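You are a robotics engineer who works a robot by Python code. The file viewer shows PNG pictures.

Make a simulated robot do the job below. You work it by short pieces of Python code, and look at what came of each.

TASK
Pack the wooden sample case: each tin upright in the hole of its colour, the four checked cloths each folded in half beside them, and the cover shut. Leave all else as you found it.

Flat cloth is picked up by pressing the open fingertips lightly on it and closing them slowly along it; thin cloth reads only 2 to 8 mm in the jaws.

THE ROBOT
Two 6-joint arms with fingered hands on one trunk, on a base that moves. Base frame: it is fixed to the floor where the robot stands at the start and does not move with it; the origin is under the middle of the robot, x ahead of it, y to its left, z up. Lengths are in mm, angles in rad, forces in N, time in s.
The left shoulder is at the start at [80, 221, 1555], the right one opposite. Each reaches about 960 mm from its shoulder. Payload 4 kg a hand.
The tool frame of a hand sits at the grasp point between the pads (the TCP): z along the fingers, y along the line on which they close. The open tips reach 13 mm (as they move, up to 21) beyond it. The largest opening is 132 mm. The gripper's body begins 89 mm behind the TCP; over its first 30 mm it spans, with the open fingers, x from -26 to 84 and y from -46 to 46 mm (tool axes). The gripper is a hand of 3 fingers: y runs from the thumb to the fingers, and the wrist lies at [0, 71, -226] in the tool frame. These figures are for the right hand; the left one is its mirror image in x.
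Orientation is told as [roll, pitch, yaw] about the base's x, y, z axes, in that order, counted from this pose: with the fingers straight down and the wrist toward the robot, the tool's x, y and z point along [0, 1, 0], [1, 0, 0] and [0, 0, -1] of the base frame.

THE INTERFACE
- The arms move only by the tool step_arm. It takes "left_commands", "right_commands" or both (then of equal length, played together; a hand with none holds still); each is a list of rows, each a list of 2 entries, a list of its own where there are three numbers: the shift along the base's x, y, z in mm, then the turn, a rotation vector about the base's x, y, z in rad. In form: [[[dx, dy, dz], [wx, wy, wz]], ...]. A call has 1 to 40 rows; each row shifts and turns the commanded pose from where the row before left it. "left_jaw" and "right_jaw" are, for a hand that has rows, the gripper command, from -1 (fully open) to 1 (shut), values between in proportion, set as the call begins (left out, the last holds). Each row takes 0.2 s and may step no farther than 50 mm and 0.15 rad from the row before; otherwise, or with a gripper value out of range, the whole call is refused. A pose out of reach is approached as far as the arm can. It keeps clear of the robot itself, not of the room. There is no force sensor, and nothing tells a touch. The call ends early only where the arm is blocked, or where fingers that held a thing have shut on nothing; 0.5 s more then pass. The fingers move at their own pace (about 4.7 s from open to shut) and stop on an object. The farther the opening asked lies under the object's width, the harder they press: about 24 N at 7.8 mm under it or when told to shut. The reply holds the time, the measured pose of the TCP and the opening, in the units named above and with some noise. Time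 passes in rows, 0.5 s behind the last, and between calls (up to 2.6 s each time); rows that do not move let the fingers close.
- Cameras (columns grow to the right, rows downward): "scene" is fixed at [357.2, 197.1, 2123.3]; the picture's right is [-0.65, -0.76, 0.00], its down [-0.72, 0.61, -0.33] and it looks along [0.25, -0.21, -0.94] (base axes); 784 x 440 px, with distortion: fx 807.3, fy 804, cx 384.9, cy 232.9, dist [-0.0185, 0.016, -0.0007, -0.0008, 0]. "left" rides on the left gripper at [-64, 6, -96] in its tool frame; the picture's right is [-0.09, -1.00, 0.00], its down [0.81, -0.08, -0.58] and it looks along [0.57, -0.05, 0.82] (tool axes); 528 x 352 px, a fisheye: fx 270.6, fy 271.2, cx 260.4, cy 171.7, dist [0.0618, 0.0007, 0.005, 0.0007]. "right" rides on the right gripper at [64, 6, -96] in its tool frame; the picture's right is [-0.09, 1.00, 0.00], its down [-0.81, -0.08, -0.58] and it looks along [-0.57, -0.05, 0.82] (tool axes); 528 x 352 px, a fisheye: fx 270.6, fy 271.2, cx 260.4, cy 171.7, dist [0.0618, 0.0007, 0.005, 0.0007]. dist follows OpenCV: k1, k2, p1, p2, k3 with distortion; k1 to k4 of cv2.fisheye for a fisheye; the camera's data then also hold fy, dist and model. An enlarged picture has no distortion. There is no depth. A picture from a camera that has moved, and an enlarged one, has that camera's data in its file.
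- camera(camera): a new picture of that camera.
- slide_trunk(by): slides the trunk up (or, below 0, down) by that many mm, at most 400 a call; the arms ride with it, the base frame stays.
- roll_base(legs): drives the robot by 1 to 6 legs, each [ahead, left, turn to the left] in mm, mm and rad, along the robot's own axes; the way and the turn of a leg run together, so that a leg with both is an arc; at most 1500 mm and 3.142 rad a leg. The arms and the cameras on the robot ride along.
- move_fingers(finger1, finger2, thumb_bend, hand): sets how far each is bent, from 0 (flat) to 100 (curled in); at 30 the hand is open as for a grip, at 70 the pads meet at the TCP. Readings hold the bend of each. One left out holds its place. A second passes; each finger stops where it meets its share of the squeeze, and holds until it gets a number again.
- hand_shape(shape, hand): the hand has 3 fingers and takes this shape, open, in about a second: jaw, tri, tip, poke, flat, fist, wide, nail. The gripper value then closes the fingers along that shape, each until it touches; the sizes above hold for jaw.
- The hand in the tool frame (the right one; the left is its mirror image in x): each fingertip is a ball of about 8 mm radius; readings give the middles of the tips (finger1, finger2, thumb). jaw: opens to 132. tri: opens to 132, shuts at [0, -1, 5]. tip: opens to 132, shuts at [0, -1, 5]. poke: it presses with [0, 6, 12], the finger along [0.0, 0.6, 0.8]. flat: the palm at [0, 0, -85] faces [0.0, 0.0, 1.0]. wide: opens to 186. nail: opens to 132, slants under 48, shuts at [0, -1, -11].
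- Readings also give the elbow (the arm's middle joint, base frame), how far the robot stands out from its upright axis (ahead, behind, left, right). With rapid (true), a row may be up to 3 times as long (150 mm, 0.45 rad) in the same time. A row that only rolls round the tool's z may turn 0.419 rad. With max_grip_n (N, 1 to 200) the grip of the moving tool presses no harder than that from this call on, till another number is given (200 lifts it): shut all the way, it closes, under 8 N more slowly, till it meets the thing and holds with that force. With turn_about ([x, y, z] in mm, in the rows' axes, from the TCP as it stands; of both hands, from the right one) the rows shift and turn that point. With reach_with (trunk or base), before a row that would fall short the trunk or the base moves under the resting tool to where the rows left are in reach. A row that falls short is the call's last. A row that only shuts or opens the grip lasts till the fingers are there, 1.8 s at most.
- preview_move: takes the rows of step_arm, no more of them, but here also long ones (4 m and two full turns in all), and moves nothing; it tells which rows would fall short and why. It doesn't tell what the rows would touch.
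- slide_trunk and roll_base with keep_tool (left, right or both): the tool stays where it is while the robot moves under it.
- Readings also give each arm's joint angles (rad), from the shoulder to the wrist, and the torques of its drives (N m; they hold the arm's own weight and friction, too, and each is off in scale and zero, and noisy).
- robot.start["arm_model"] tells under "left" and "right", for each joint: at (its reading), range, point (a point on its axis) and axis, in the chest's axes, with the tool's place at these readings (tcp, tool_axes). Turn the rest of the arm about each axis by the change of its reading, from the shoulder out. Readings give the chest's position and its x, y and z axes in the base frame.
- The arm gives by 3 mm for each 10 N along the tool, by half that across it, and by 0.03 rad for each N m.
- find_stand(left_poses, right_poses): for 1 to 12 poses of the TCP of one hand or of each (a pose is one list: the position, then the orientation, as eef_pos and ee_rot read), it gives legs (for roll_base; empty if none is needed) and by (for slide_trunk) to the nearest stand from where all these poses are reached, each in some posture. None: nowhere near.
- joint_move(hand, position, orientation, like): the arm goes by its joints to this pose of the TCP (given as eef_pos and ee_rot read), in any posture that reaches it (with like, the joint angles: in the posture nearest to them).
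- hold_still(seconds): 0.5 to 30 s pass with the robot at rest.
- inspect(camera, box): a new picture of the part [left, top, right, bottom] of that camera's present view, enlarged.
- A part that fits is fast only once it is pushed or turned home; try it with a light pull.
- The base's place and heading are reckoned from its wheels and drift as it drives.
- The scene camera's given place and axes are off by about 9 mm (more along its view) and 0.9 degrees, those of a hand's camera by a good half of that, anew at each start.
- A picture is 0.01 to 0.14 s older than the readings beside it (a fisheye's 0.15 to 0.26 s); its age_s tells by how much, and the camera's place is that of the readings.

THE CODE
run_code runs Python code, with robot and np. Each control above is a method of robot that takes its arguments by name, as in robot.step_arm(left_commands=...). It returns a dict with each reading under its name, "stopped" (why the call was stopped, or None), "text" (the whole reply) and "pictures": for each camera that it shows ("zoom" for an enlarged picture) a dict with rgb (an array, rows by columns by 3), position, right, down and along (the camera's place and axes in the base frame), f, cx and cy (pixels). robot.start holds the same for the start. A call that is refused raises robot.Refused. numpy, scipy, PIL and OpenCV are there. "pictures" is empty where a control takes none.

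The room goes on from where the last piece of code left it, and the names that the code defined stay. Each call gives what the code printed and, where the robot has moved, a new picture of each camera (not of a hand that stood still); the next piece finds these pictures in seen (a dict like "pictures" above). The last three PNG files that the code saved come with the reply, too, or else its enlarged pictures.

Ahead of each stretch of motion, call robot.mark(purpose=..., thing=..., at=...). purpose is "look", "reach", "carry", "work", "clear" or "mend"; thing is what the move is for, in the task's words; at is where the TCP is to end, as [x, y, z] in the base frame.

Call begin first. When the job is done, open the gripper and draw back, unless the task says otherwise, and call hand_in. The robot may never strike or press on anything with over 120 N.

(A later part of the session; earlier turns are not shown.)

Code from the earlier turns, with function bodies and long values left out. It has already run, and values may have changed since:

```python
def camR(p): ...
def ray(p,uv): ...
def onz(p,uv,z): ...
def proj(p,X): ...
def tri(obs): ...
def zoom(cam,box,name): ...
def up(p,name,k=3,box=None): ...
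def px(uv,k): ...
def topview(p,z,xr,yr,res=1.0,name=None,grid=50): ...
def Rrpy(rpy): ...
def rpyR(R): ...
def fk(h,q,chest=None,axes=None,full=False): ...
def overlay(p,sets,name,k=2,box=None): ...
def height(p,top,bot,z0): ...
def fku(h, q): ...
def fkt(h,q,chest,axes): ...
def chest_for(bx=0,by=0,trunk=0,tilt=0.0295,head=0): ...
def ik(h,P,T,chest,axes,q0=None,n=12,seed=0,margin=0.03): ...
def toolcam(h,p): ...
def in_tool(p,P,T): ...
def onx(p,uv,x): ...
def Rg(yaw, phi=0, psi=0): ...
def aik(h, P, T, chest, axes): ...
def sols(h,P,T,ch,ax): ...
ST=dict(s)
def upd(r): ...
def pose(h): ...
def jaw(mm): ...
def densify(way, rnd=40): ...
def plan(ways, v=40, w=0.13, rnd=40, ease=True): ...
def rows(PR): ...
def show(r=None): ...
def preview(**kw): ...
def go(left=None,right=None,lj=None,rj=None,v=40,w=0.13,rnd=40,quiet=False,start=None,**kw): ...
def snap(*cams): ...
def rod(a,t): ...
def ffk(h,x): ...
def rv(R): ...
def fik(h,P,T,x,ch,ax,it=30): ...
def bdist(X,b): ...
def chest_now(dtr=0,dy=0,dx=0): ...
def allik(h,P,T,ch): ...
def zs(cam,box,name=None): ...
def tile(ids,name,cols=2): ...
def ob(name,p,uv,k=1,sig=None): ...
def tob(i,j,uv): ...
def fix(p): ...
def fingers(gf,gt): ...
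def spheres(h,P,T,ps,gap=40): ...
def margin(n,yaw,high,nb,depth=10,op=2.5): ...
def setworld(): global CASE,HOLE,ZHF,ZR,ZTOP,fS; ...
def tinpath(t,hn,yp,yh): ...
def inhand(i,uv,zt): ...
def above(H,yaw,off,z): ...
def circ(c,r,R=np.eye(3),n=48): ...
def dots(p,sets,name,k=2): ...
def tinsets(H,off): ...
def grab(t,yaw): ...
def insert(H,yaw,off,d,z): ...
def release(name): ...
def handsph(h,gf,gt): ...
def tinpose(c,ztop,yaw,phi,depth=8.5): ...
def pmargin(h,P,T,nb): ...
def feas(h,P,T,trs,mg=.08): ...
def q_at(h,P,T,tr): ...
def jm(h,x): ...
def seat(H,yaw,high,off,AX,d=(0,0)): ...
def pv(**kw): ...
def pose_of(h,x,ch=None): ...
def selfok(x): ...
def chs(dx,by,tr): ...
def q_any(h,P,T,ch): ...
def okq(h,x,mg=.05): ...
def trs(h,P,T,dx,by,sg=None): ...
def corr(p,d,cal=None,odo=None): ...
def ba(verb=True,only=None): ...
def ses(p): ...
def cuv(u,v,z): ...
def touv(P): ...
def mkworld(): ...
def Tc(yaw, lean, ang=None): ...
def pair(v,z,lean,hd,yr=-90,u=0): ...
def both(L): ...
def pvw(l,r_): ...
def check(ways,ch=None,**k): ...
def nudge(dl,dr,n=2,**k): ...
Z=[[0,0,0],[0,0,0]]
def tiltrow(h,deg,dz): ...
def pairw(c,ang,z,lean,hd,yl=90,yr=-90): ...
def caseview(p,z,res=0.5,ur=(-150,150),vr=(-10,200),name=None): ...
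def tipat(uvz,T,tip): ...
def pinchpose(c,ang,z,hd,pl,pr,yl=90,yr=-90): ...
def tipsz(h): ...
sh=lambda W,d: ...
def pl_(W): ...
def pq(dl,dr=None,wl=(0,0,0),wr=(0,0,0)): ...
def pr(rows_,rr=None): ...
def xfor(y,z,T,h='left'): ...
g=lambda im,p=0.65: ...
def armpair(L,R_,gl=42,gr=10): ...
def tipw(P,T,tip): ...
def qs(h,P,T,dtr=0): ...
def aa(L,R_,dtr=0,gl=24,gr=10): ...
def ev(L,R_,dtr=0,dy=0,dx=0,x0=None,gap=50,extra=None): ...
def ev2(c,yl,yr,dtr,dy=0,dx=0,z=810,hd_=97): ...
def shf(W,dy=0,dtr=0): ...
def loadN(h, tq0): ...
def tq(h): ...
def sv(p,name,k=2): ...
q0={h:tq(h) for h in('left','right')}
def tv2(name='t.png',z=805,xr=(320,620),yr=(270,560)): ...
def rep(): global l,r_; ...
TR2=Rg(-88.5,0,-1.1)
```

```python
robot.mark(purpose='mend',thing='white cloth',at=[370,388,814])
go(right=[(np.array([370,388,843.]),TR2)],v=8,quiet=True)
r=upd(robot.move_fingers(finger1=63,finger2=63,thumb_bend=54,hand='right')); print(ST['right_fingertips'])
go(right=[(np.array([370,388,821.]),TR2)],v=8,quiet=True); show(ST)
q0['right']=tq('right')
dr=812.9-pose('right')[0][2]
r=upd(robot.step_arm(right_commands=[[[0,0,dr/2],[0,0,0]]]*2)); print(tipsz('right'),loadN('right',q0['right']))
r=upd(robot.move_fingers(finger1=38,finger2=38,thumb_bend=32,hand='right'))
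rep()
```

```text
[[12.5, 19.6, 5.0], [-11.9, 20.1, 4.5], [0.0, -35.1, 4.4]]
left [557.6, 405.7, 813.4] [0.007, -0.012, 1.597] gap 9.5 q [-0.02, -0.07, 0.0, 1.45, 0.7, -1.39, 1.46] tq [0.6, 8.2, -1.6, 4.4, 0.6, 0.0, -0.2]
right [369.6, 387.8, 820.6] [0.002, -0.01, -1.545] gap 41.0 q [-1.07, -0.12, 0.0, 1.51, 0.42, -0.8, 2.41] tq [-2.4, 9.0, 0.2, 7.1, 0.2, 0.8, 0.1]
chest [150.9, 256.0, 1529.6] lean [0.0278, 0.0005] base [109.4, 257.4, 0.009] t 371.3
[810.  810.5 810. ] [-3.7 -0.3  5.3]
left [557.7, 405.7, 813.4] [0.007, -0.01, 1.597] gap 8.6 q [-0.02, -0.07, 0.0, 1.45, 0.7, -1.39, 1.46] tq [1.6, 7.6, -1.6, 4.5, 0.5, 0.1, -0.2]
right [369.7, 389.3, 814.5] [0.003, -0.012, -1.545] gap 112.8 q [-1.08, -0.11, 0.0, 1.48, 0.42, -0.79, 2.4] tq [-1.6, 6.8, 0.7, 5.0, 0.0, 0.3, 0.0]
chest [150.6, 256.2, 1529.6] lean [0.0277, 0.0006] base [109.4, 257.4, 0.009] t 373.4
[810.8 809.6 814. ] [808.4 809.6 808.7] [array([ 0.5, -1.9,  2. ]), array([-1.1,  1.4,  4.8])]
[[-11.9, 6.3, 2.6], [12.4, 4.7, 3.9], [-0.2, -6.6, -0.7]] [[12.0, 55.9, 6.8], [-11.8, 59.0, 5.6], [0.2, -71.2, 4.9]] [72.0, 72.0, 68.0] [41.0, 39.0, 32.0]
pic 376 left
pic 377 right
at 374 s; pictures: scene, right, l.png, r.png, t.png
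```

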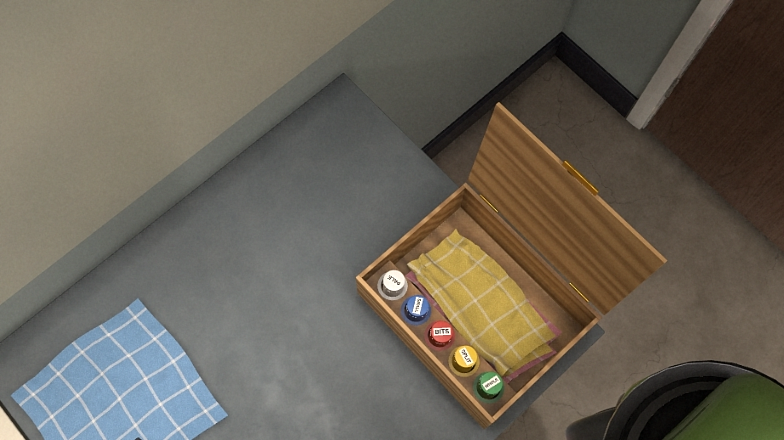

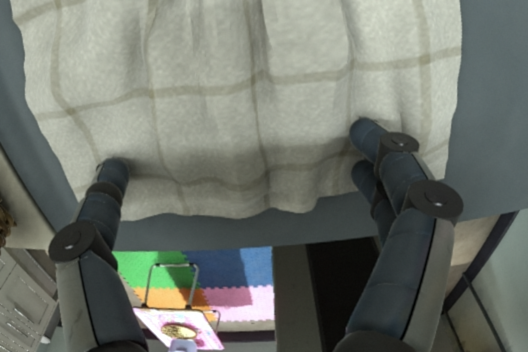

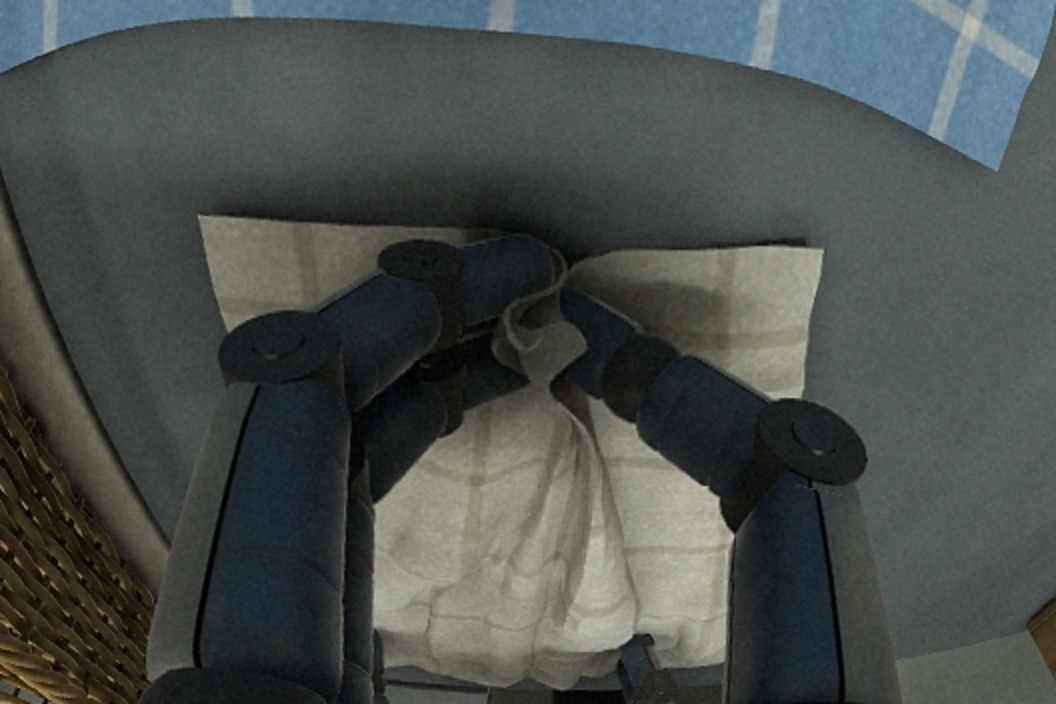

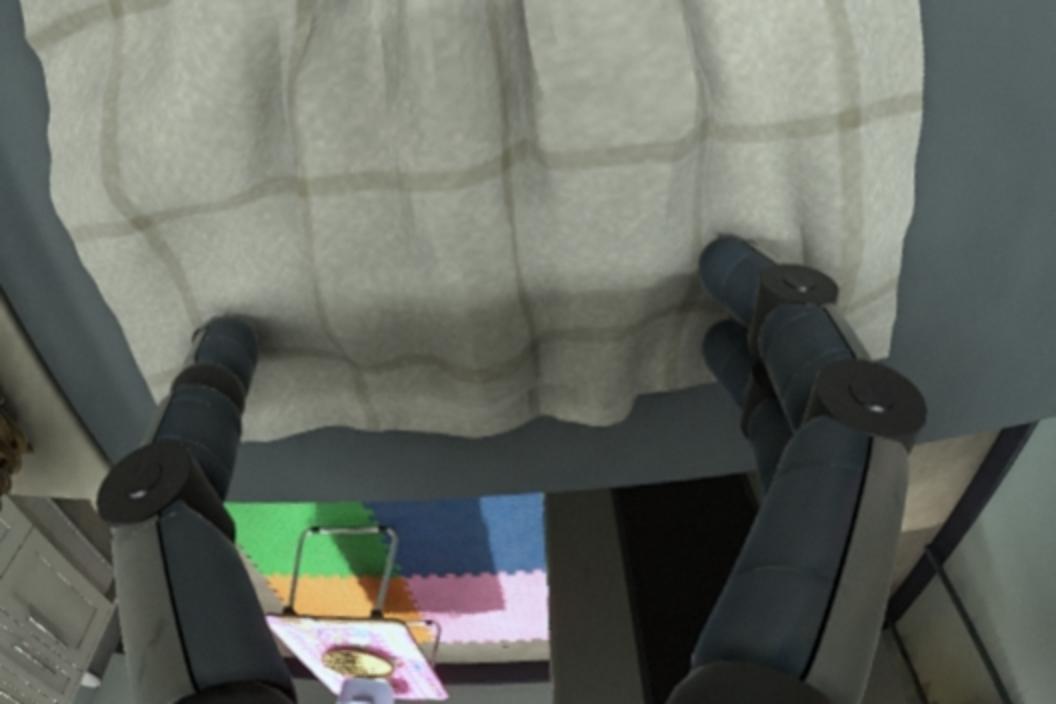

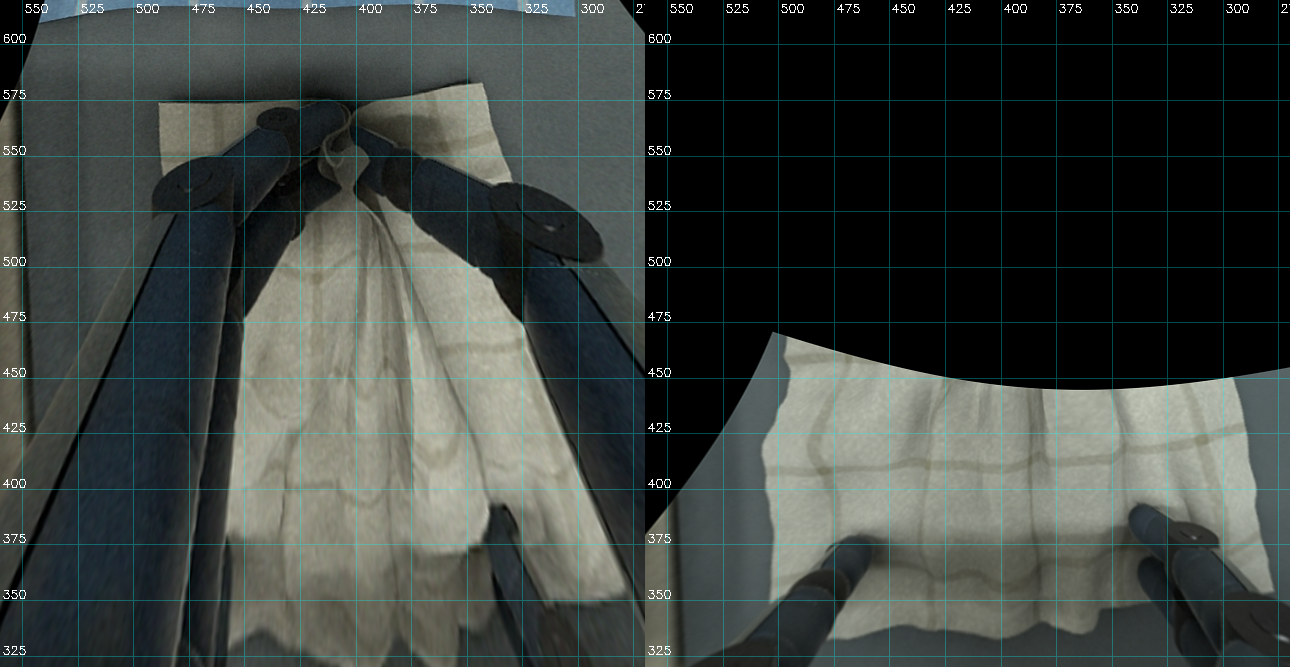

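```python
robot.mark(purpose='work',thing='white cloth',at=[368,367,814])
TR4=Rg(-88.5,0,-0.7)
r=upd(robot.step_arm(right_commands=[[[0,0,7],[0,0,0]]]*3)); 
go(right=[(np.array([368,367.5,834.]),TR4)],v=1.6,quiet=True,rj=36); show(ST)
go(right=[(np.array([368,367.5,821.]),TR4)],v=5,quiet=True,rj=41); show(ST)
q0['right']=tq('right')
dr=812.6-pose('right')[0][2]
r=upd(robot.step_arm(right_commands=[[[0,0,dr/2],[0,0,0]]]*2))
rep()
```

```text
left [557.6, 405.6, 813.4] [0.007, -0.012, 1.597] gap 8.6 q [-0.02, -0.07, 0.0, 1.45, 0.7, -1.39, 1.46] tq [0.7, 8.1, -1.6, 4.4, 0.5, 0.1, -0.1]
right [368.1, 366.8, 834.5] [0.002, -0.018, -1.543] gap 36.1 q [-1.05, -0.18, 0.0, 1.6, 0.42, -0.86, 2.4] tq [-1.7, 7.4, 0.1, 7.7, -0.0, 0.8, 0.2]
chest [150.8, 255.9, 1529.7] lean [0.0278, 0.0004] base [109.4, 257.4, 0.009] t 379.5
left [557.6, 405.6, 813.4] [0.007, -0.012, 1.597] gap 8.6 q [-0.02, -0.07, 0.0, 1.45, 0.7, -1.39, 1.46] tq [1.3, 7.6, -1.5, 4.1, 0.6, 0.1, -0.1]
right [368.6, 367.5, 821.4] [0.0, -0.014, -1.541] gap 41.3 q [-1.04, -0.17, 0.0, 1.56, 0.44, -0.82, 2.37] tq [-1.7, 8.2, 0.3, 6.9, 0.2, 0.7, 0.0]
chest [150.8, 255.9, 1529.7] lean [0.0278, 0.0004] base [109.4, 257.4, 0.009] t 380.7
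left [557.5, 405.5, 813.5] [0.005, -0.012, 1.597] gap 8.6 q [-0.02, -0.07, 0.0, 1.45, 0.7, -1.39, 1.46] tq [1.1, 8.2, -1.2, 3.8, 0.7, 0.0, -0.2]
right [367.8, 368.2, 814.8] [0.0, -0.01, -1.543] gap 41.7 q [-1.04, -0.16, 0.0, 1.53, 0.45, -0.8, 2.36] tq [-2.2, 6.9, -0.2, 5.6, -0.2, 0.8, -0.1]
chest [150.3, 255.7, 1529.8] lean [0.0274, 0.0003] base [109.4, 257.4, 0.009] t 381.4
[810.9 809.7 814.1] [810.2 810.5 810.2] [array([-1.6,  0.1,  5.3]), array([ 0.4, -0.7,  3.9])]
[[-11.9, 6.3, 2.6], [12.4, 4.7, 3.9], [-0.2, -6.6, -0.7]] [[12.4, 28.8, 4.9], [-12.2, 29.4, 4.6], [0.1, -28.4, 4.3]] [72.0, 72.0, 68.0] [58.0, 57.0, 58.0]
pic 378 left
pic 379 right
at 381 s; pictures: scene, right, l.png, r.png, t.png
```

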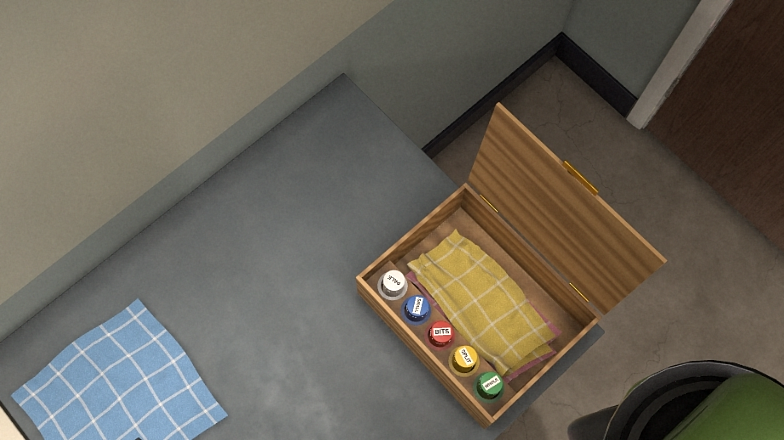

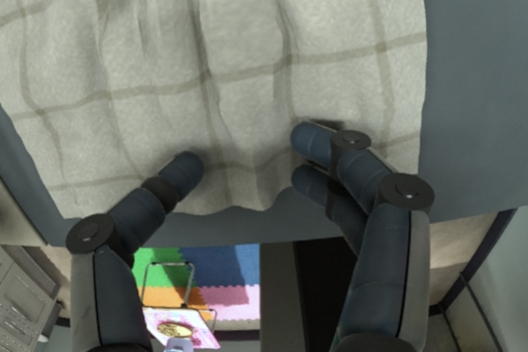

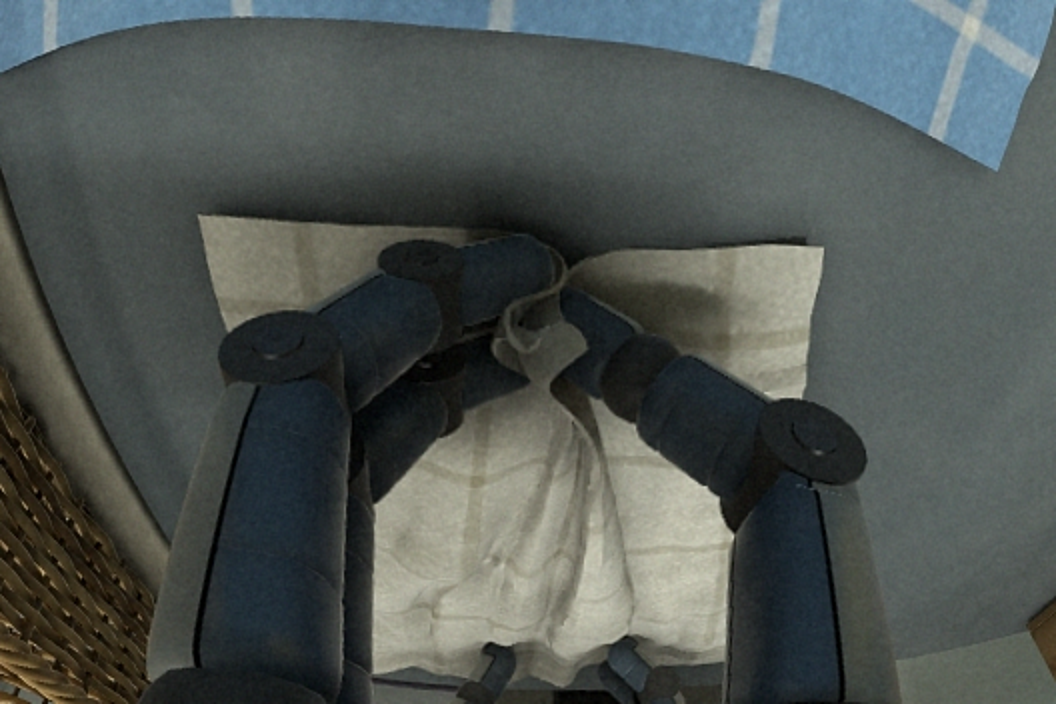

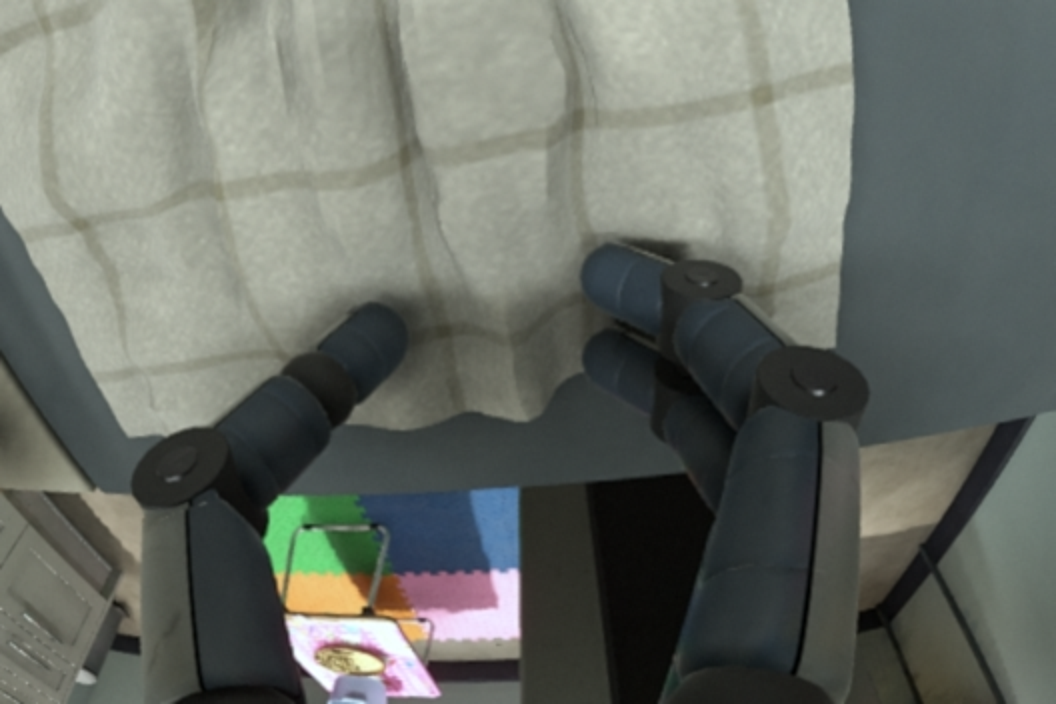

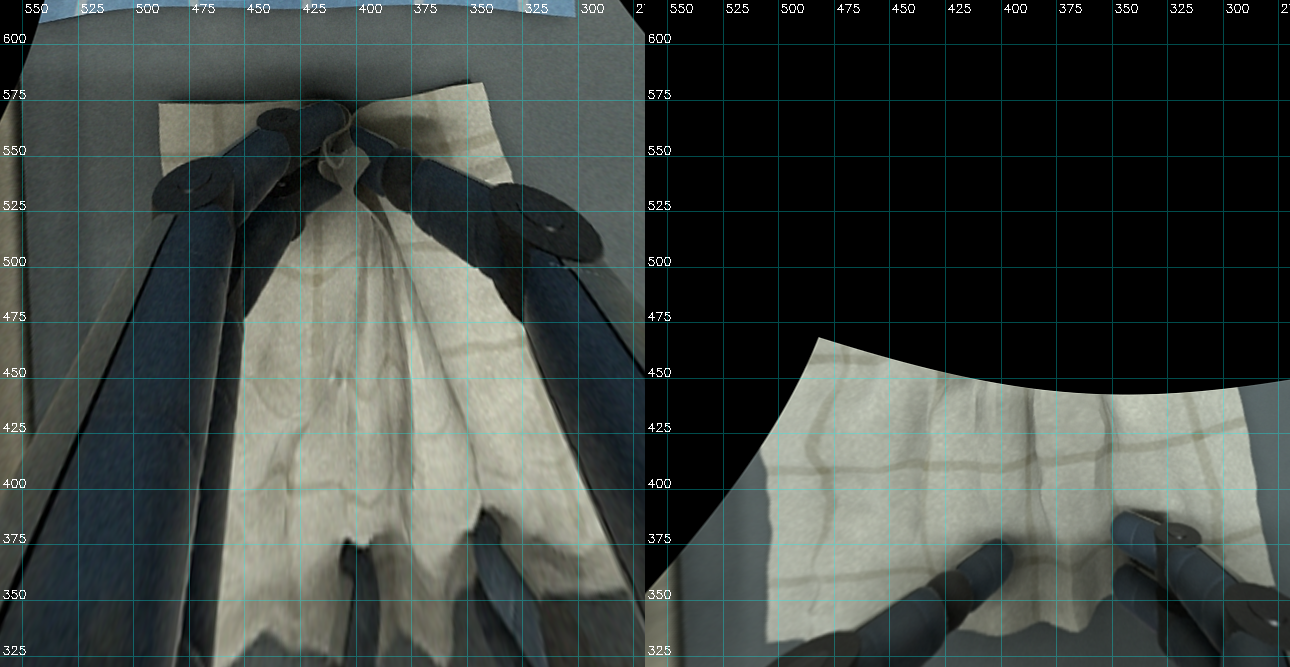

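```python
r=upd(robot.step_arm(right_commands=[Z]*2,right_jaw=1))
rep()
zr=zs('right',[170,90,370,260],'r2.png')
```

```text
left [557.6, 405.7, 813.6] [0.007, -0.01, 1.597] gap 8.1 q [-0.02, -0.07, 0.0, 1.45, 0.7, -1.39, 1.46] tq [0.9, 8.0, -1.4, 4.5, 0.6, 0.0, -0.1]
right [368.0, 367.9, 812.9] [0.0, -0.012, -1.543] gap 5.9 q [-1.04, -0.16, 0.0, 1.52, 0.45, -0.8, 2.36] tq [-2.9, 7.9, 0.8, 6.9, -0.3, 0.7, 0.1]
chest [150.6, 256.1, 1529.7] lean [0.0276, 0.0005] base [109.4, 257.4, 0.009] t 384.4
[811.  809.8 814.2] [809.4 813.4 813.1] [array([-0.1, -0.3,  2.5]), array([ 1.9, -0.6, -0.3])]
[[-11.9, 6.3, 2.6], [12.4, 4.7, 3.9], [-0.2, -6.6, -0.7]] [[11.4, -5.2, 3.4], [-11.2, 3.9, -0.5], [-0.2, -4.3, -0.3]] [72.0, 72.0, 68.0] [75.0, 73.0, 68.0]
pic 380 left
pic 381 right
zoom 382 right [170, 90, 370, 260] (528, 528, 3) 666.0
at 384 s; pictures: scene, right, r.png, t.png, r2.png
```

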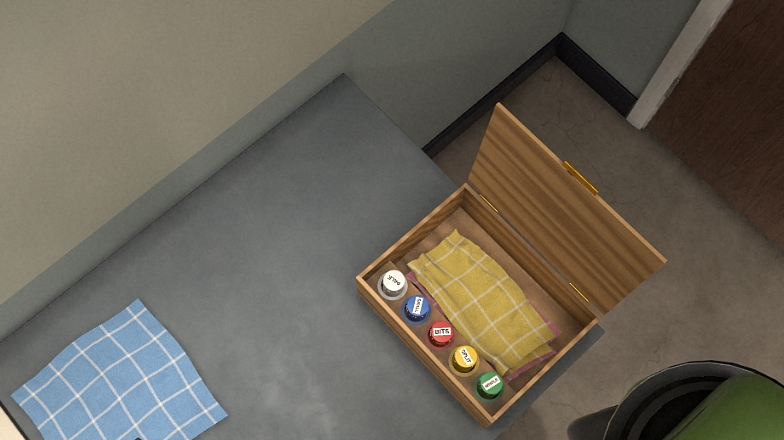

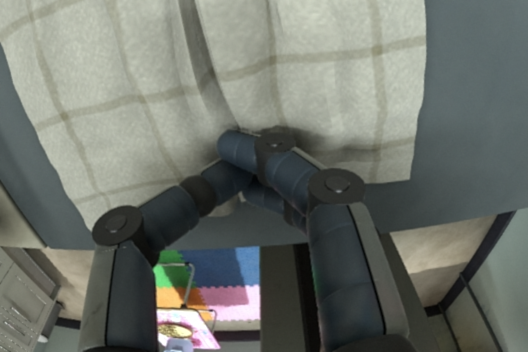

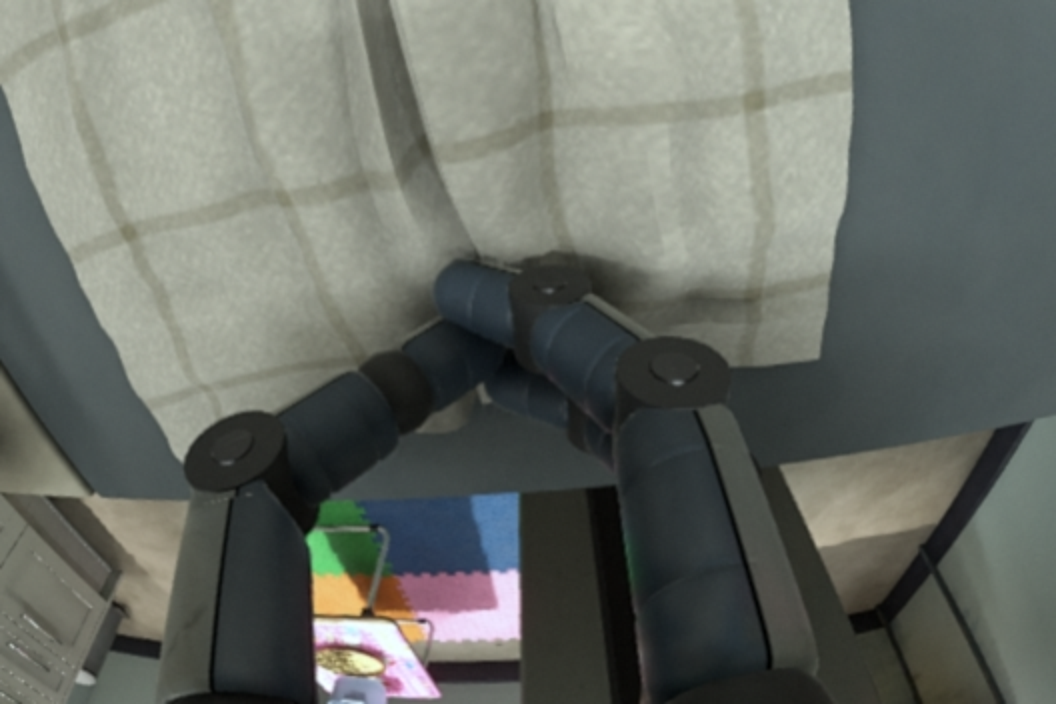

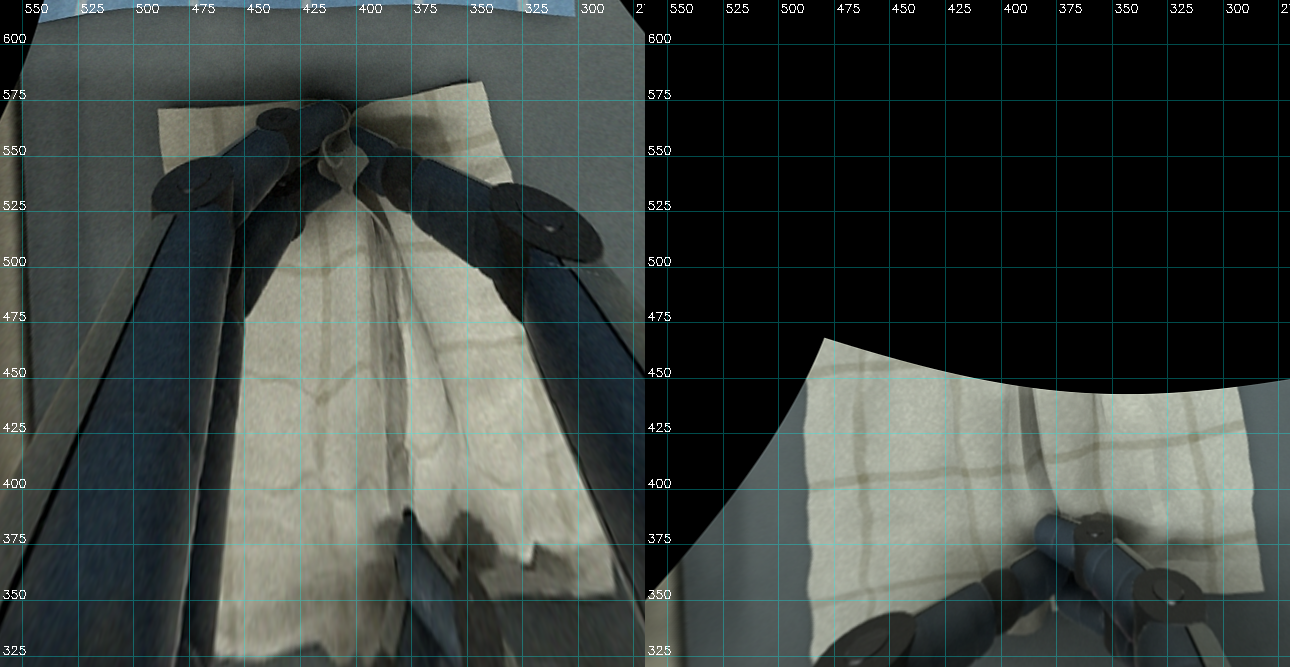

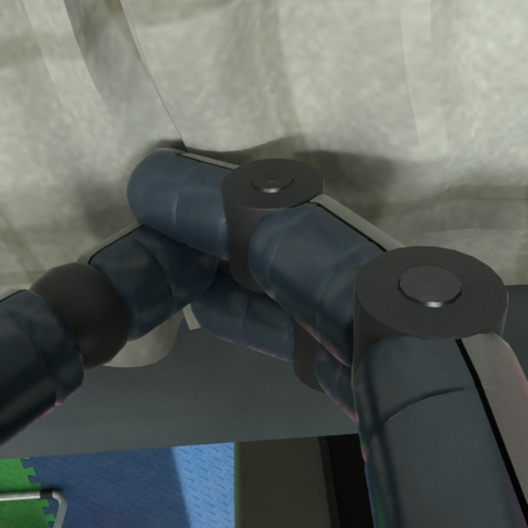

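```python
robot.mark(purpose='mend',thing='white cloth',at=[370,370,835])
r=upd(robot.step_arm(right_commands=[[[0.5,0,6],[0,0,0]]]*4))
z1=zs('right',[170,90,370,260],'r1.png'); print(ST['right_fingertips'],ST['right_finger_gap'])
l,r_=snap('left','right'); sv(r_,'r.png'); tv2()
```

```text
zoom 383 right [170, 90, 370, 260] (528, 528, 3) 666.0
[[11.9, 2.9, 3.2], [-12.1, 3.0, 3.9], [-0.4, -4.1, 2.7]] 0.0
pic 384 left
pic 385 right
at 387 s; pictures: scene, right, r1.png, r.png, t.png
```

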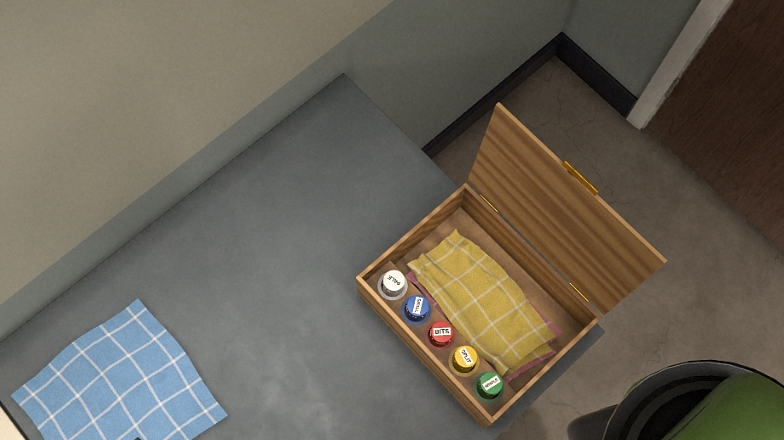

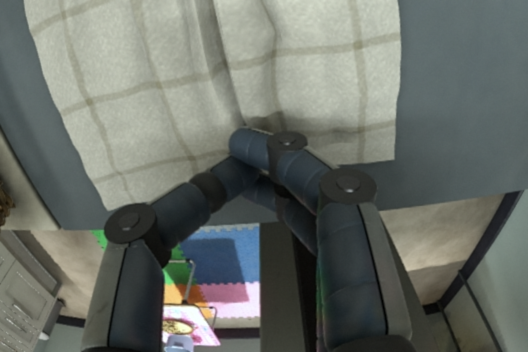

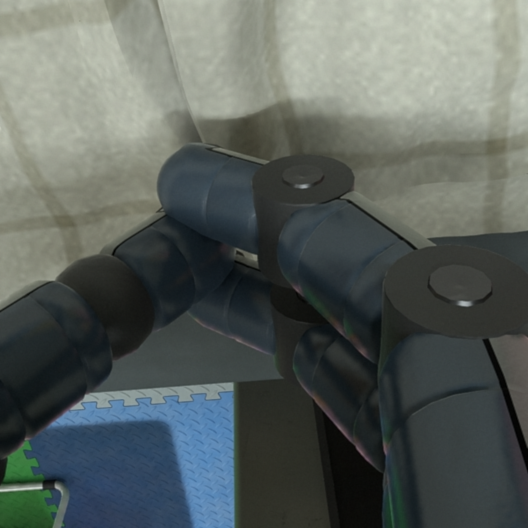

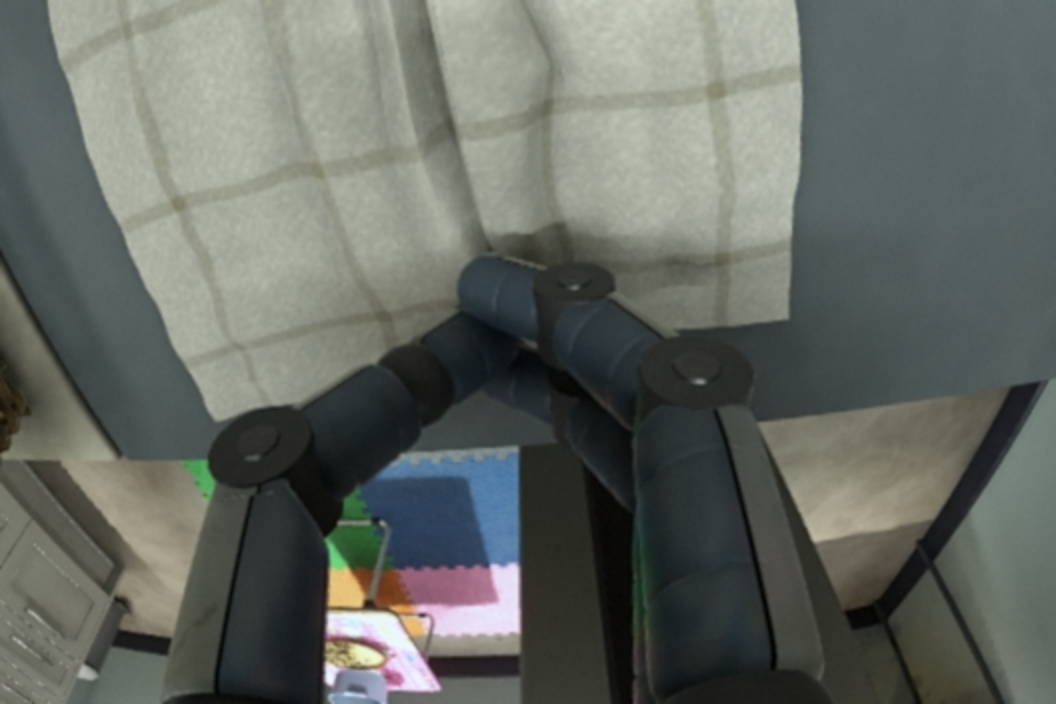

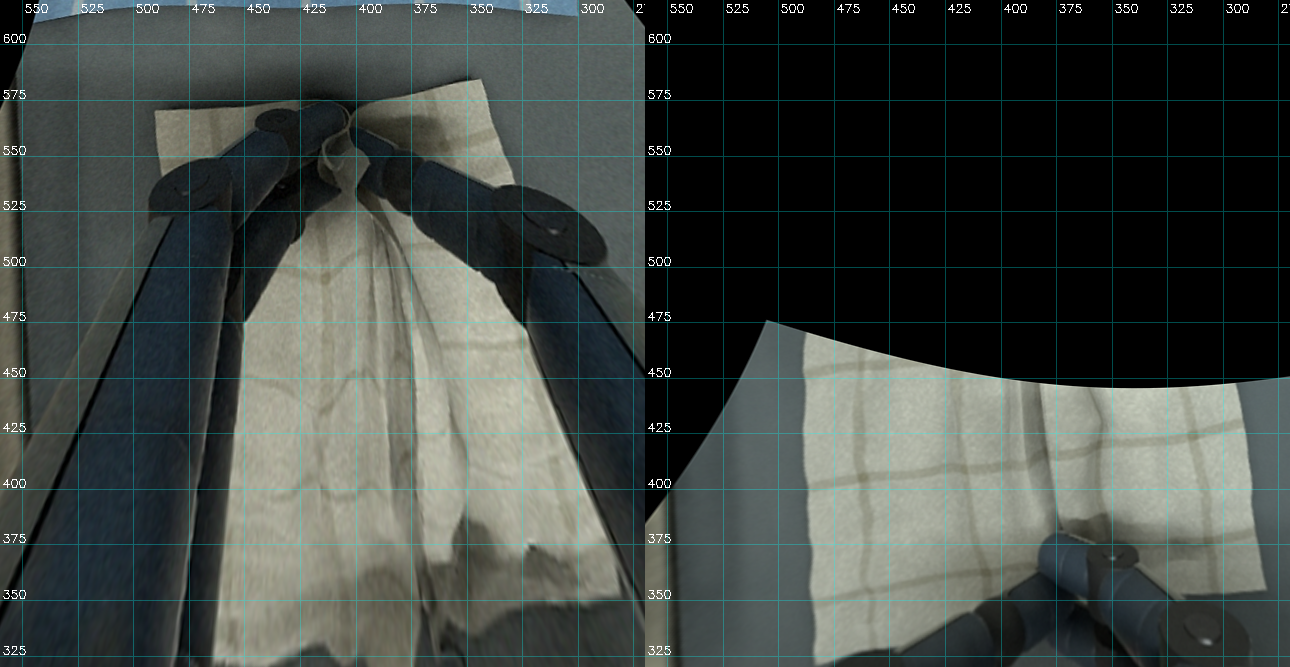

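```python
r=upd(robot.step_arm(right_commands=[Z]*2,right_jaw=jaw(44)))
rep()
zr=zs('right',[170,80,370,250],'r2.png')
```

```text
left [558.0, 405.9, 815.7] [0.005, -0.012, 1.597] gap 7.9 q [-0.01, -0.07, 0.0, 1.46, 0.7, -1.39, 1.47] tq [1.0, 8.4, -1.4, 4.8, 0.8, -0.0, -0.1]
right [370.4, 367.2, 837.2] [-0.002, -0.01, -1.541] gap 43.6 q [-1.04, -0.18, 0.0, 1.61, 0.43, -0.86, 2.39] tq [-3.1, 7.9, -0.5, 7.6, -0.0, 0.7, 0.1]
chest [151.1, 256.1, 1529.6] lean [0.028, 0.0005] base [109.4, 257.4, 0.009] t 387.7
[813.1 811.9 816.3] [832.3 833.2 832.7] [array([-0.2, -0.1,  1.5]), array([ 3. ,  0.5, -3.1])]
[[-11.9, 6.3, 2.6], [12.4, 4.7, 3.9], [-0.2, -6.6, -0.7]] [[12.3, 30.2, 5.2], [-12.7, 29.8, 4.3], [-0.4, -30.7, 4.2]] [72.0, 72.0, 68.0] [57.0, 57.0, 56.0]
pic 386 left
pic 387 right
zoom 388 right [170, 80, 370, 250] (528, 528, 3) 664.4
at 388 s; pictures: scene, right, r.png, t.png, r2.png
```

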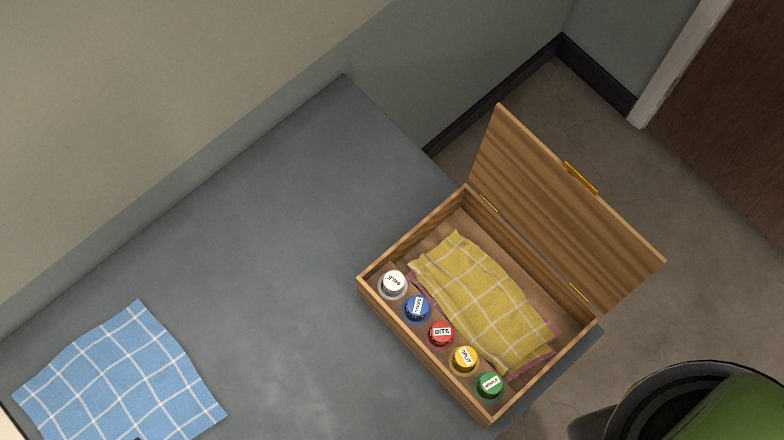

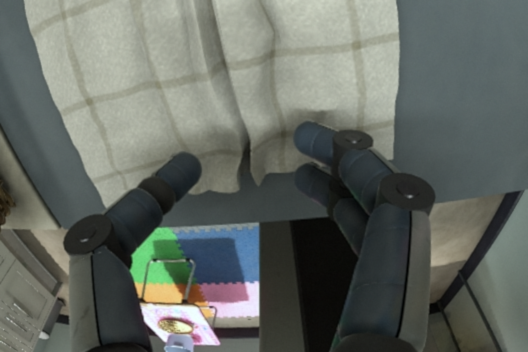

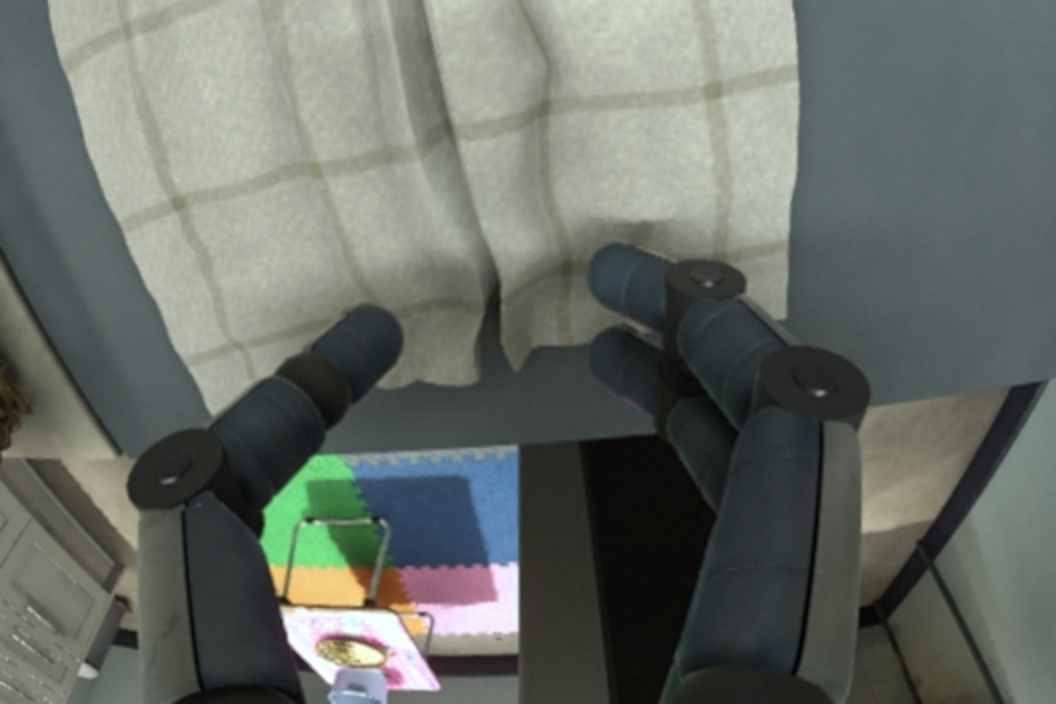

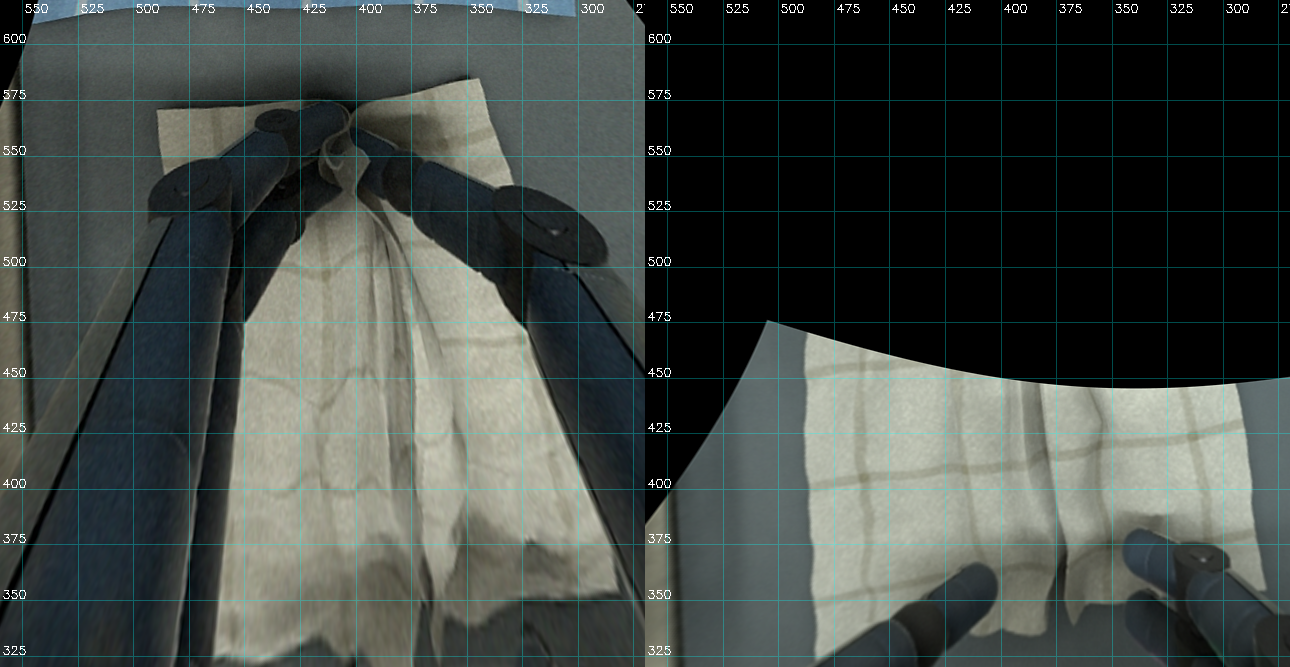

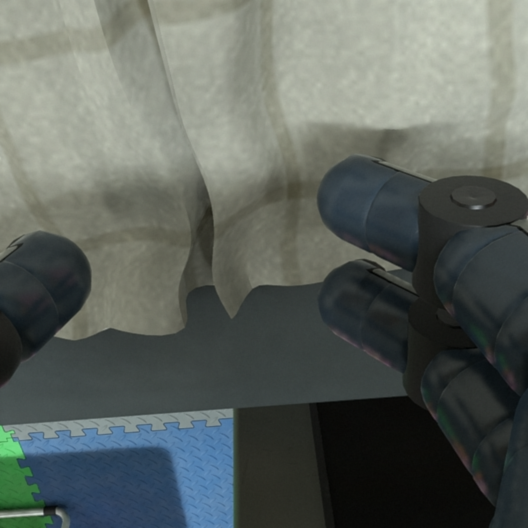

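```python
robot.mark(purpose='work',thing='white cloth',at=[368,370,814])
TR5=Rg(-80,0,-0.8)
go(right=[(np.array([368,370,821.]),TR5)],v=5,quiet=True,rj=49); show(ST)
q0['right']=tq('right')
dr=811.6-pose('right')[0][2]
r=upd(robot.step_arm(right_commands=[[[0,0,dr/2],[0,0,0]]]*2)); print(tipsz('right'),loadN('right',q0['right']))
r=upd(robot.move_fingers(finger1=42,finger2=42,thumb_bend=42,hand='right'))
rep()
```

```text
left [558.0, 405.9, 815.6] [0.005, -0.012, 1.597] gap 7.9 q [-0.01, -0.07, 0.0, 1.46, 0.7, -1.39, 1.47] tq [0.9, 8.3, -1.7, 5.2, 0.7, -0.0, -0.1]
right [368.3, 370.2, 821.5] [0.004, -0.01, -1.396] gap 48.8 q [-1.02, -0.15, 0.0, 1.54, 0.53, -0.9, 2.18] tq [-1.9, 8.1, 0.7, 6.8, 0.2, 0.8, -0.0]
chest [151.2, 256.2, 1529.6] lean [0.0281, 0.0006] base [109.4, 257.4, 0.009] t 389.3
[809.7 810.2 810.5] [-0.1 -0.6  4.1]
left [557.7, 406.3, 815.6] [0.005, -0.01, 1.597] gap 7.9 q [-0.01, -0.07, 0.0, 1.46, 0.7, -1.39, 1.47] tq [1.2, 8.2, -1.8, 5.3, 0.9, -0.1, -0.1]
right [369.3, 373.5, 814.2] [0.005, -0.012, -1.4] gap 91.8 q [-1.03, -0.13, 0.0, 1.5, 0.53, -0.88, 2.18] tq [-2.3, 3.6, 0.9, 5.1, -0.8, -0.1, 0.1]
chest [150.6, 256.7, 1529.7] lean [0.0277, 0.0009] base [109.4, 257.5, 0.009] t 391.1
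[813.  811.8 816.2] [808.9 809.4 809. ] [array([ 1.1, -0.8, -1. ]), array([ 2.5,  5.9, -0.5])]
[[-11.9, 6.3, 2.6], [12.4, 4.7, 3.9], [-0.2, -6.6, -0.7]] [[11.9, 48.5, 5.9], [-12.2, 48.1, 5.3], [0.4, -56.7, 4.5]] [72.0, 72.0, 68.0] [45.0, 46.0, 42.0]
pic 389 left
pic 390 right
at 391 s; pictures: scene, right, l.png, r.png, t.png
```

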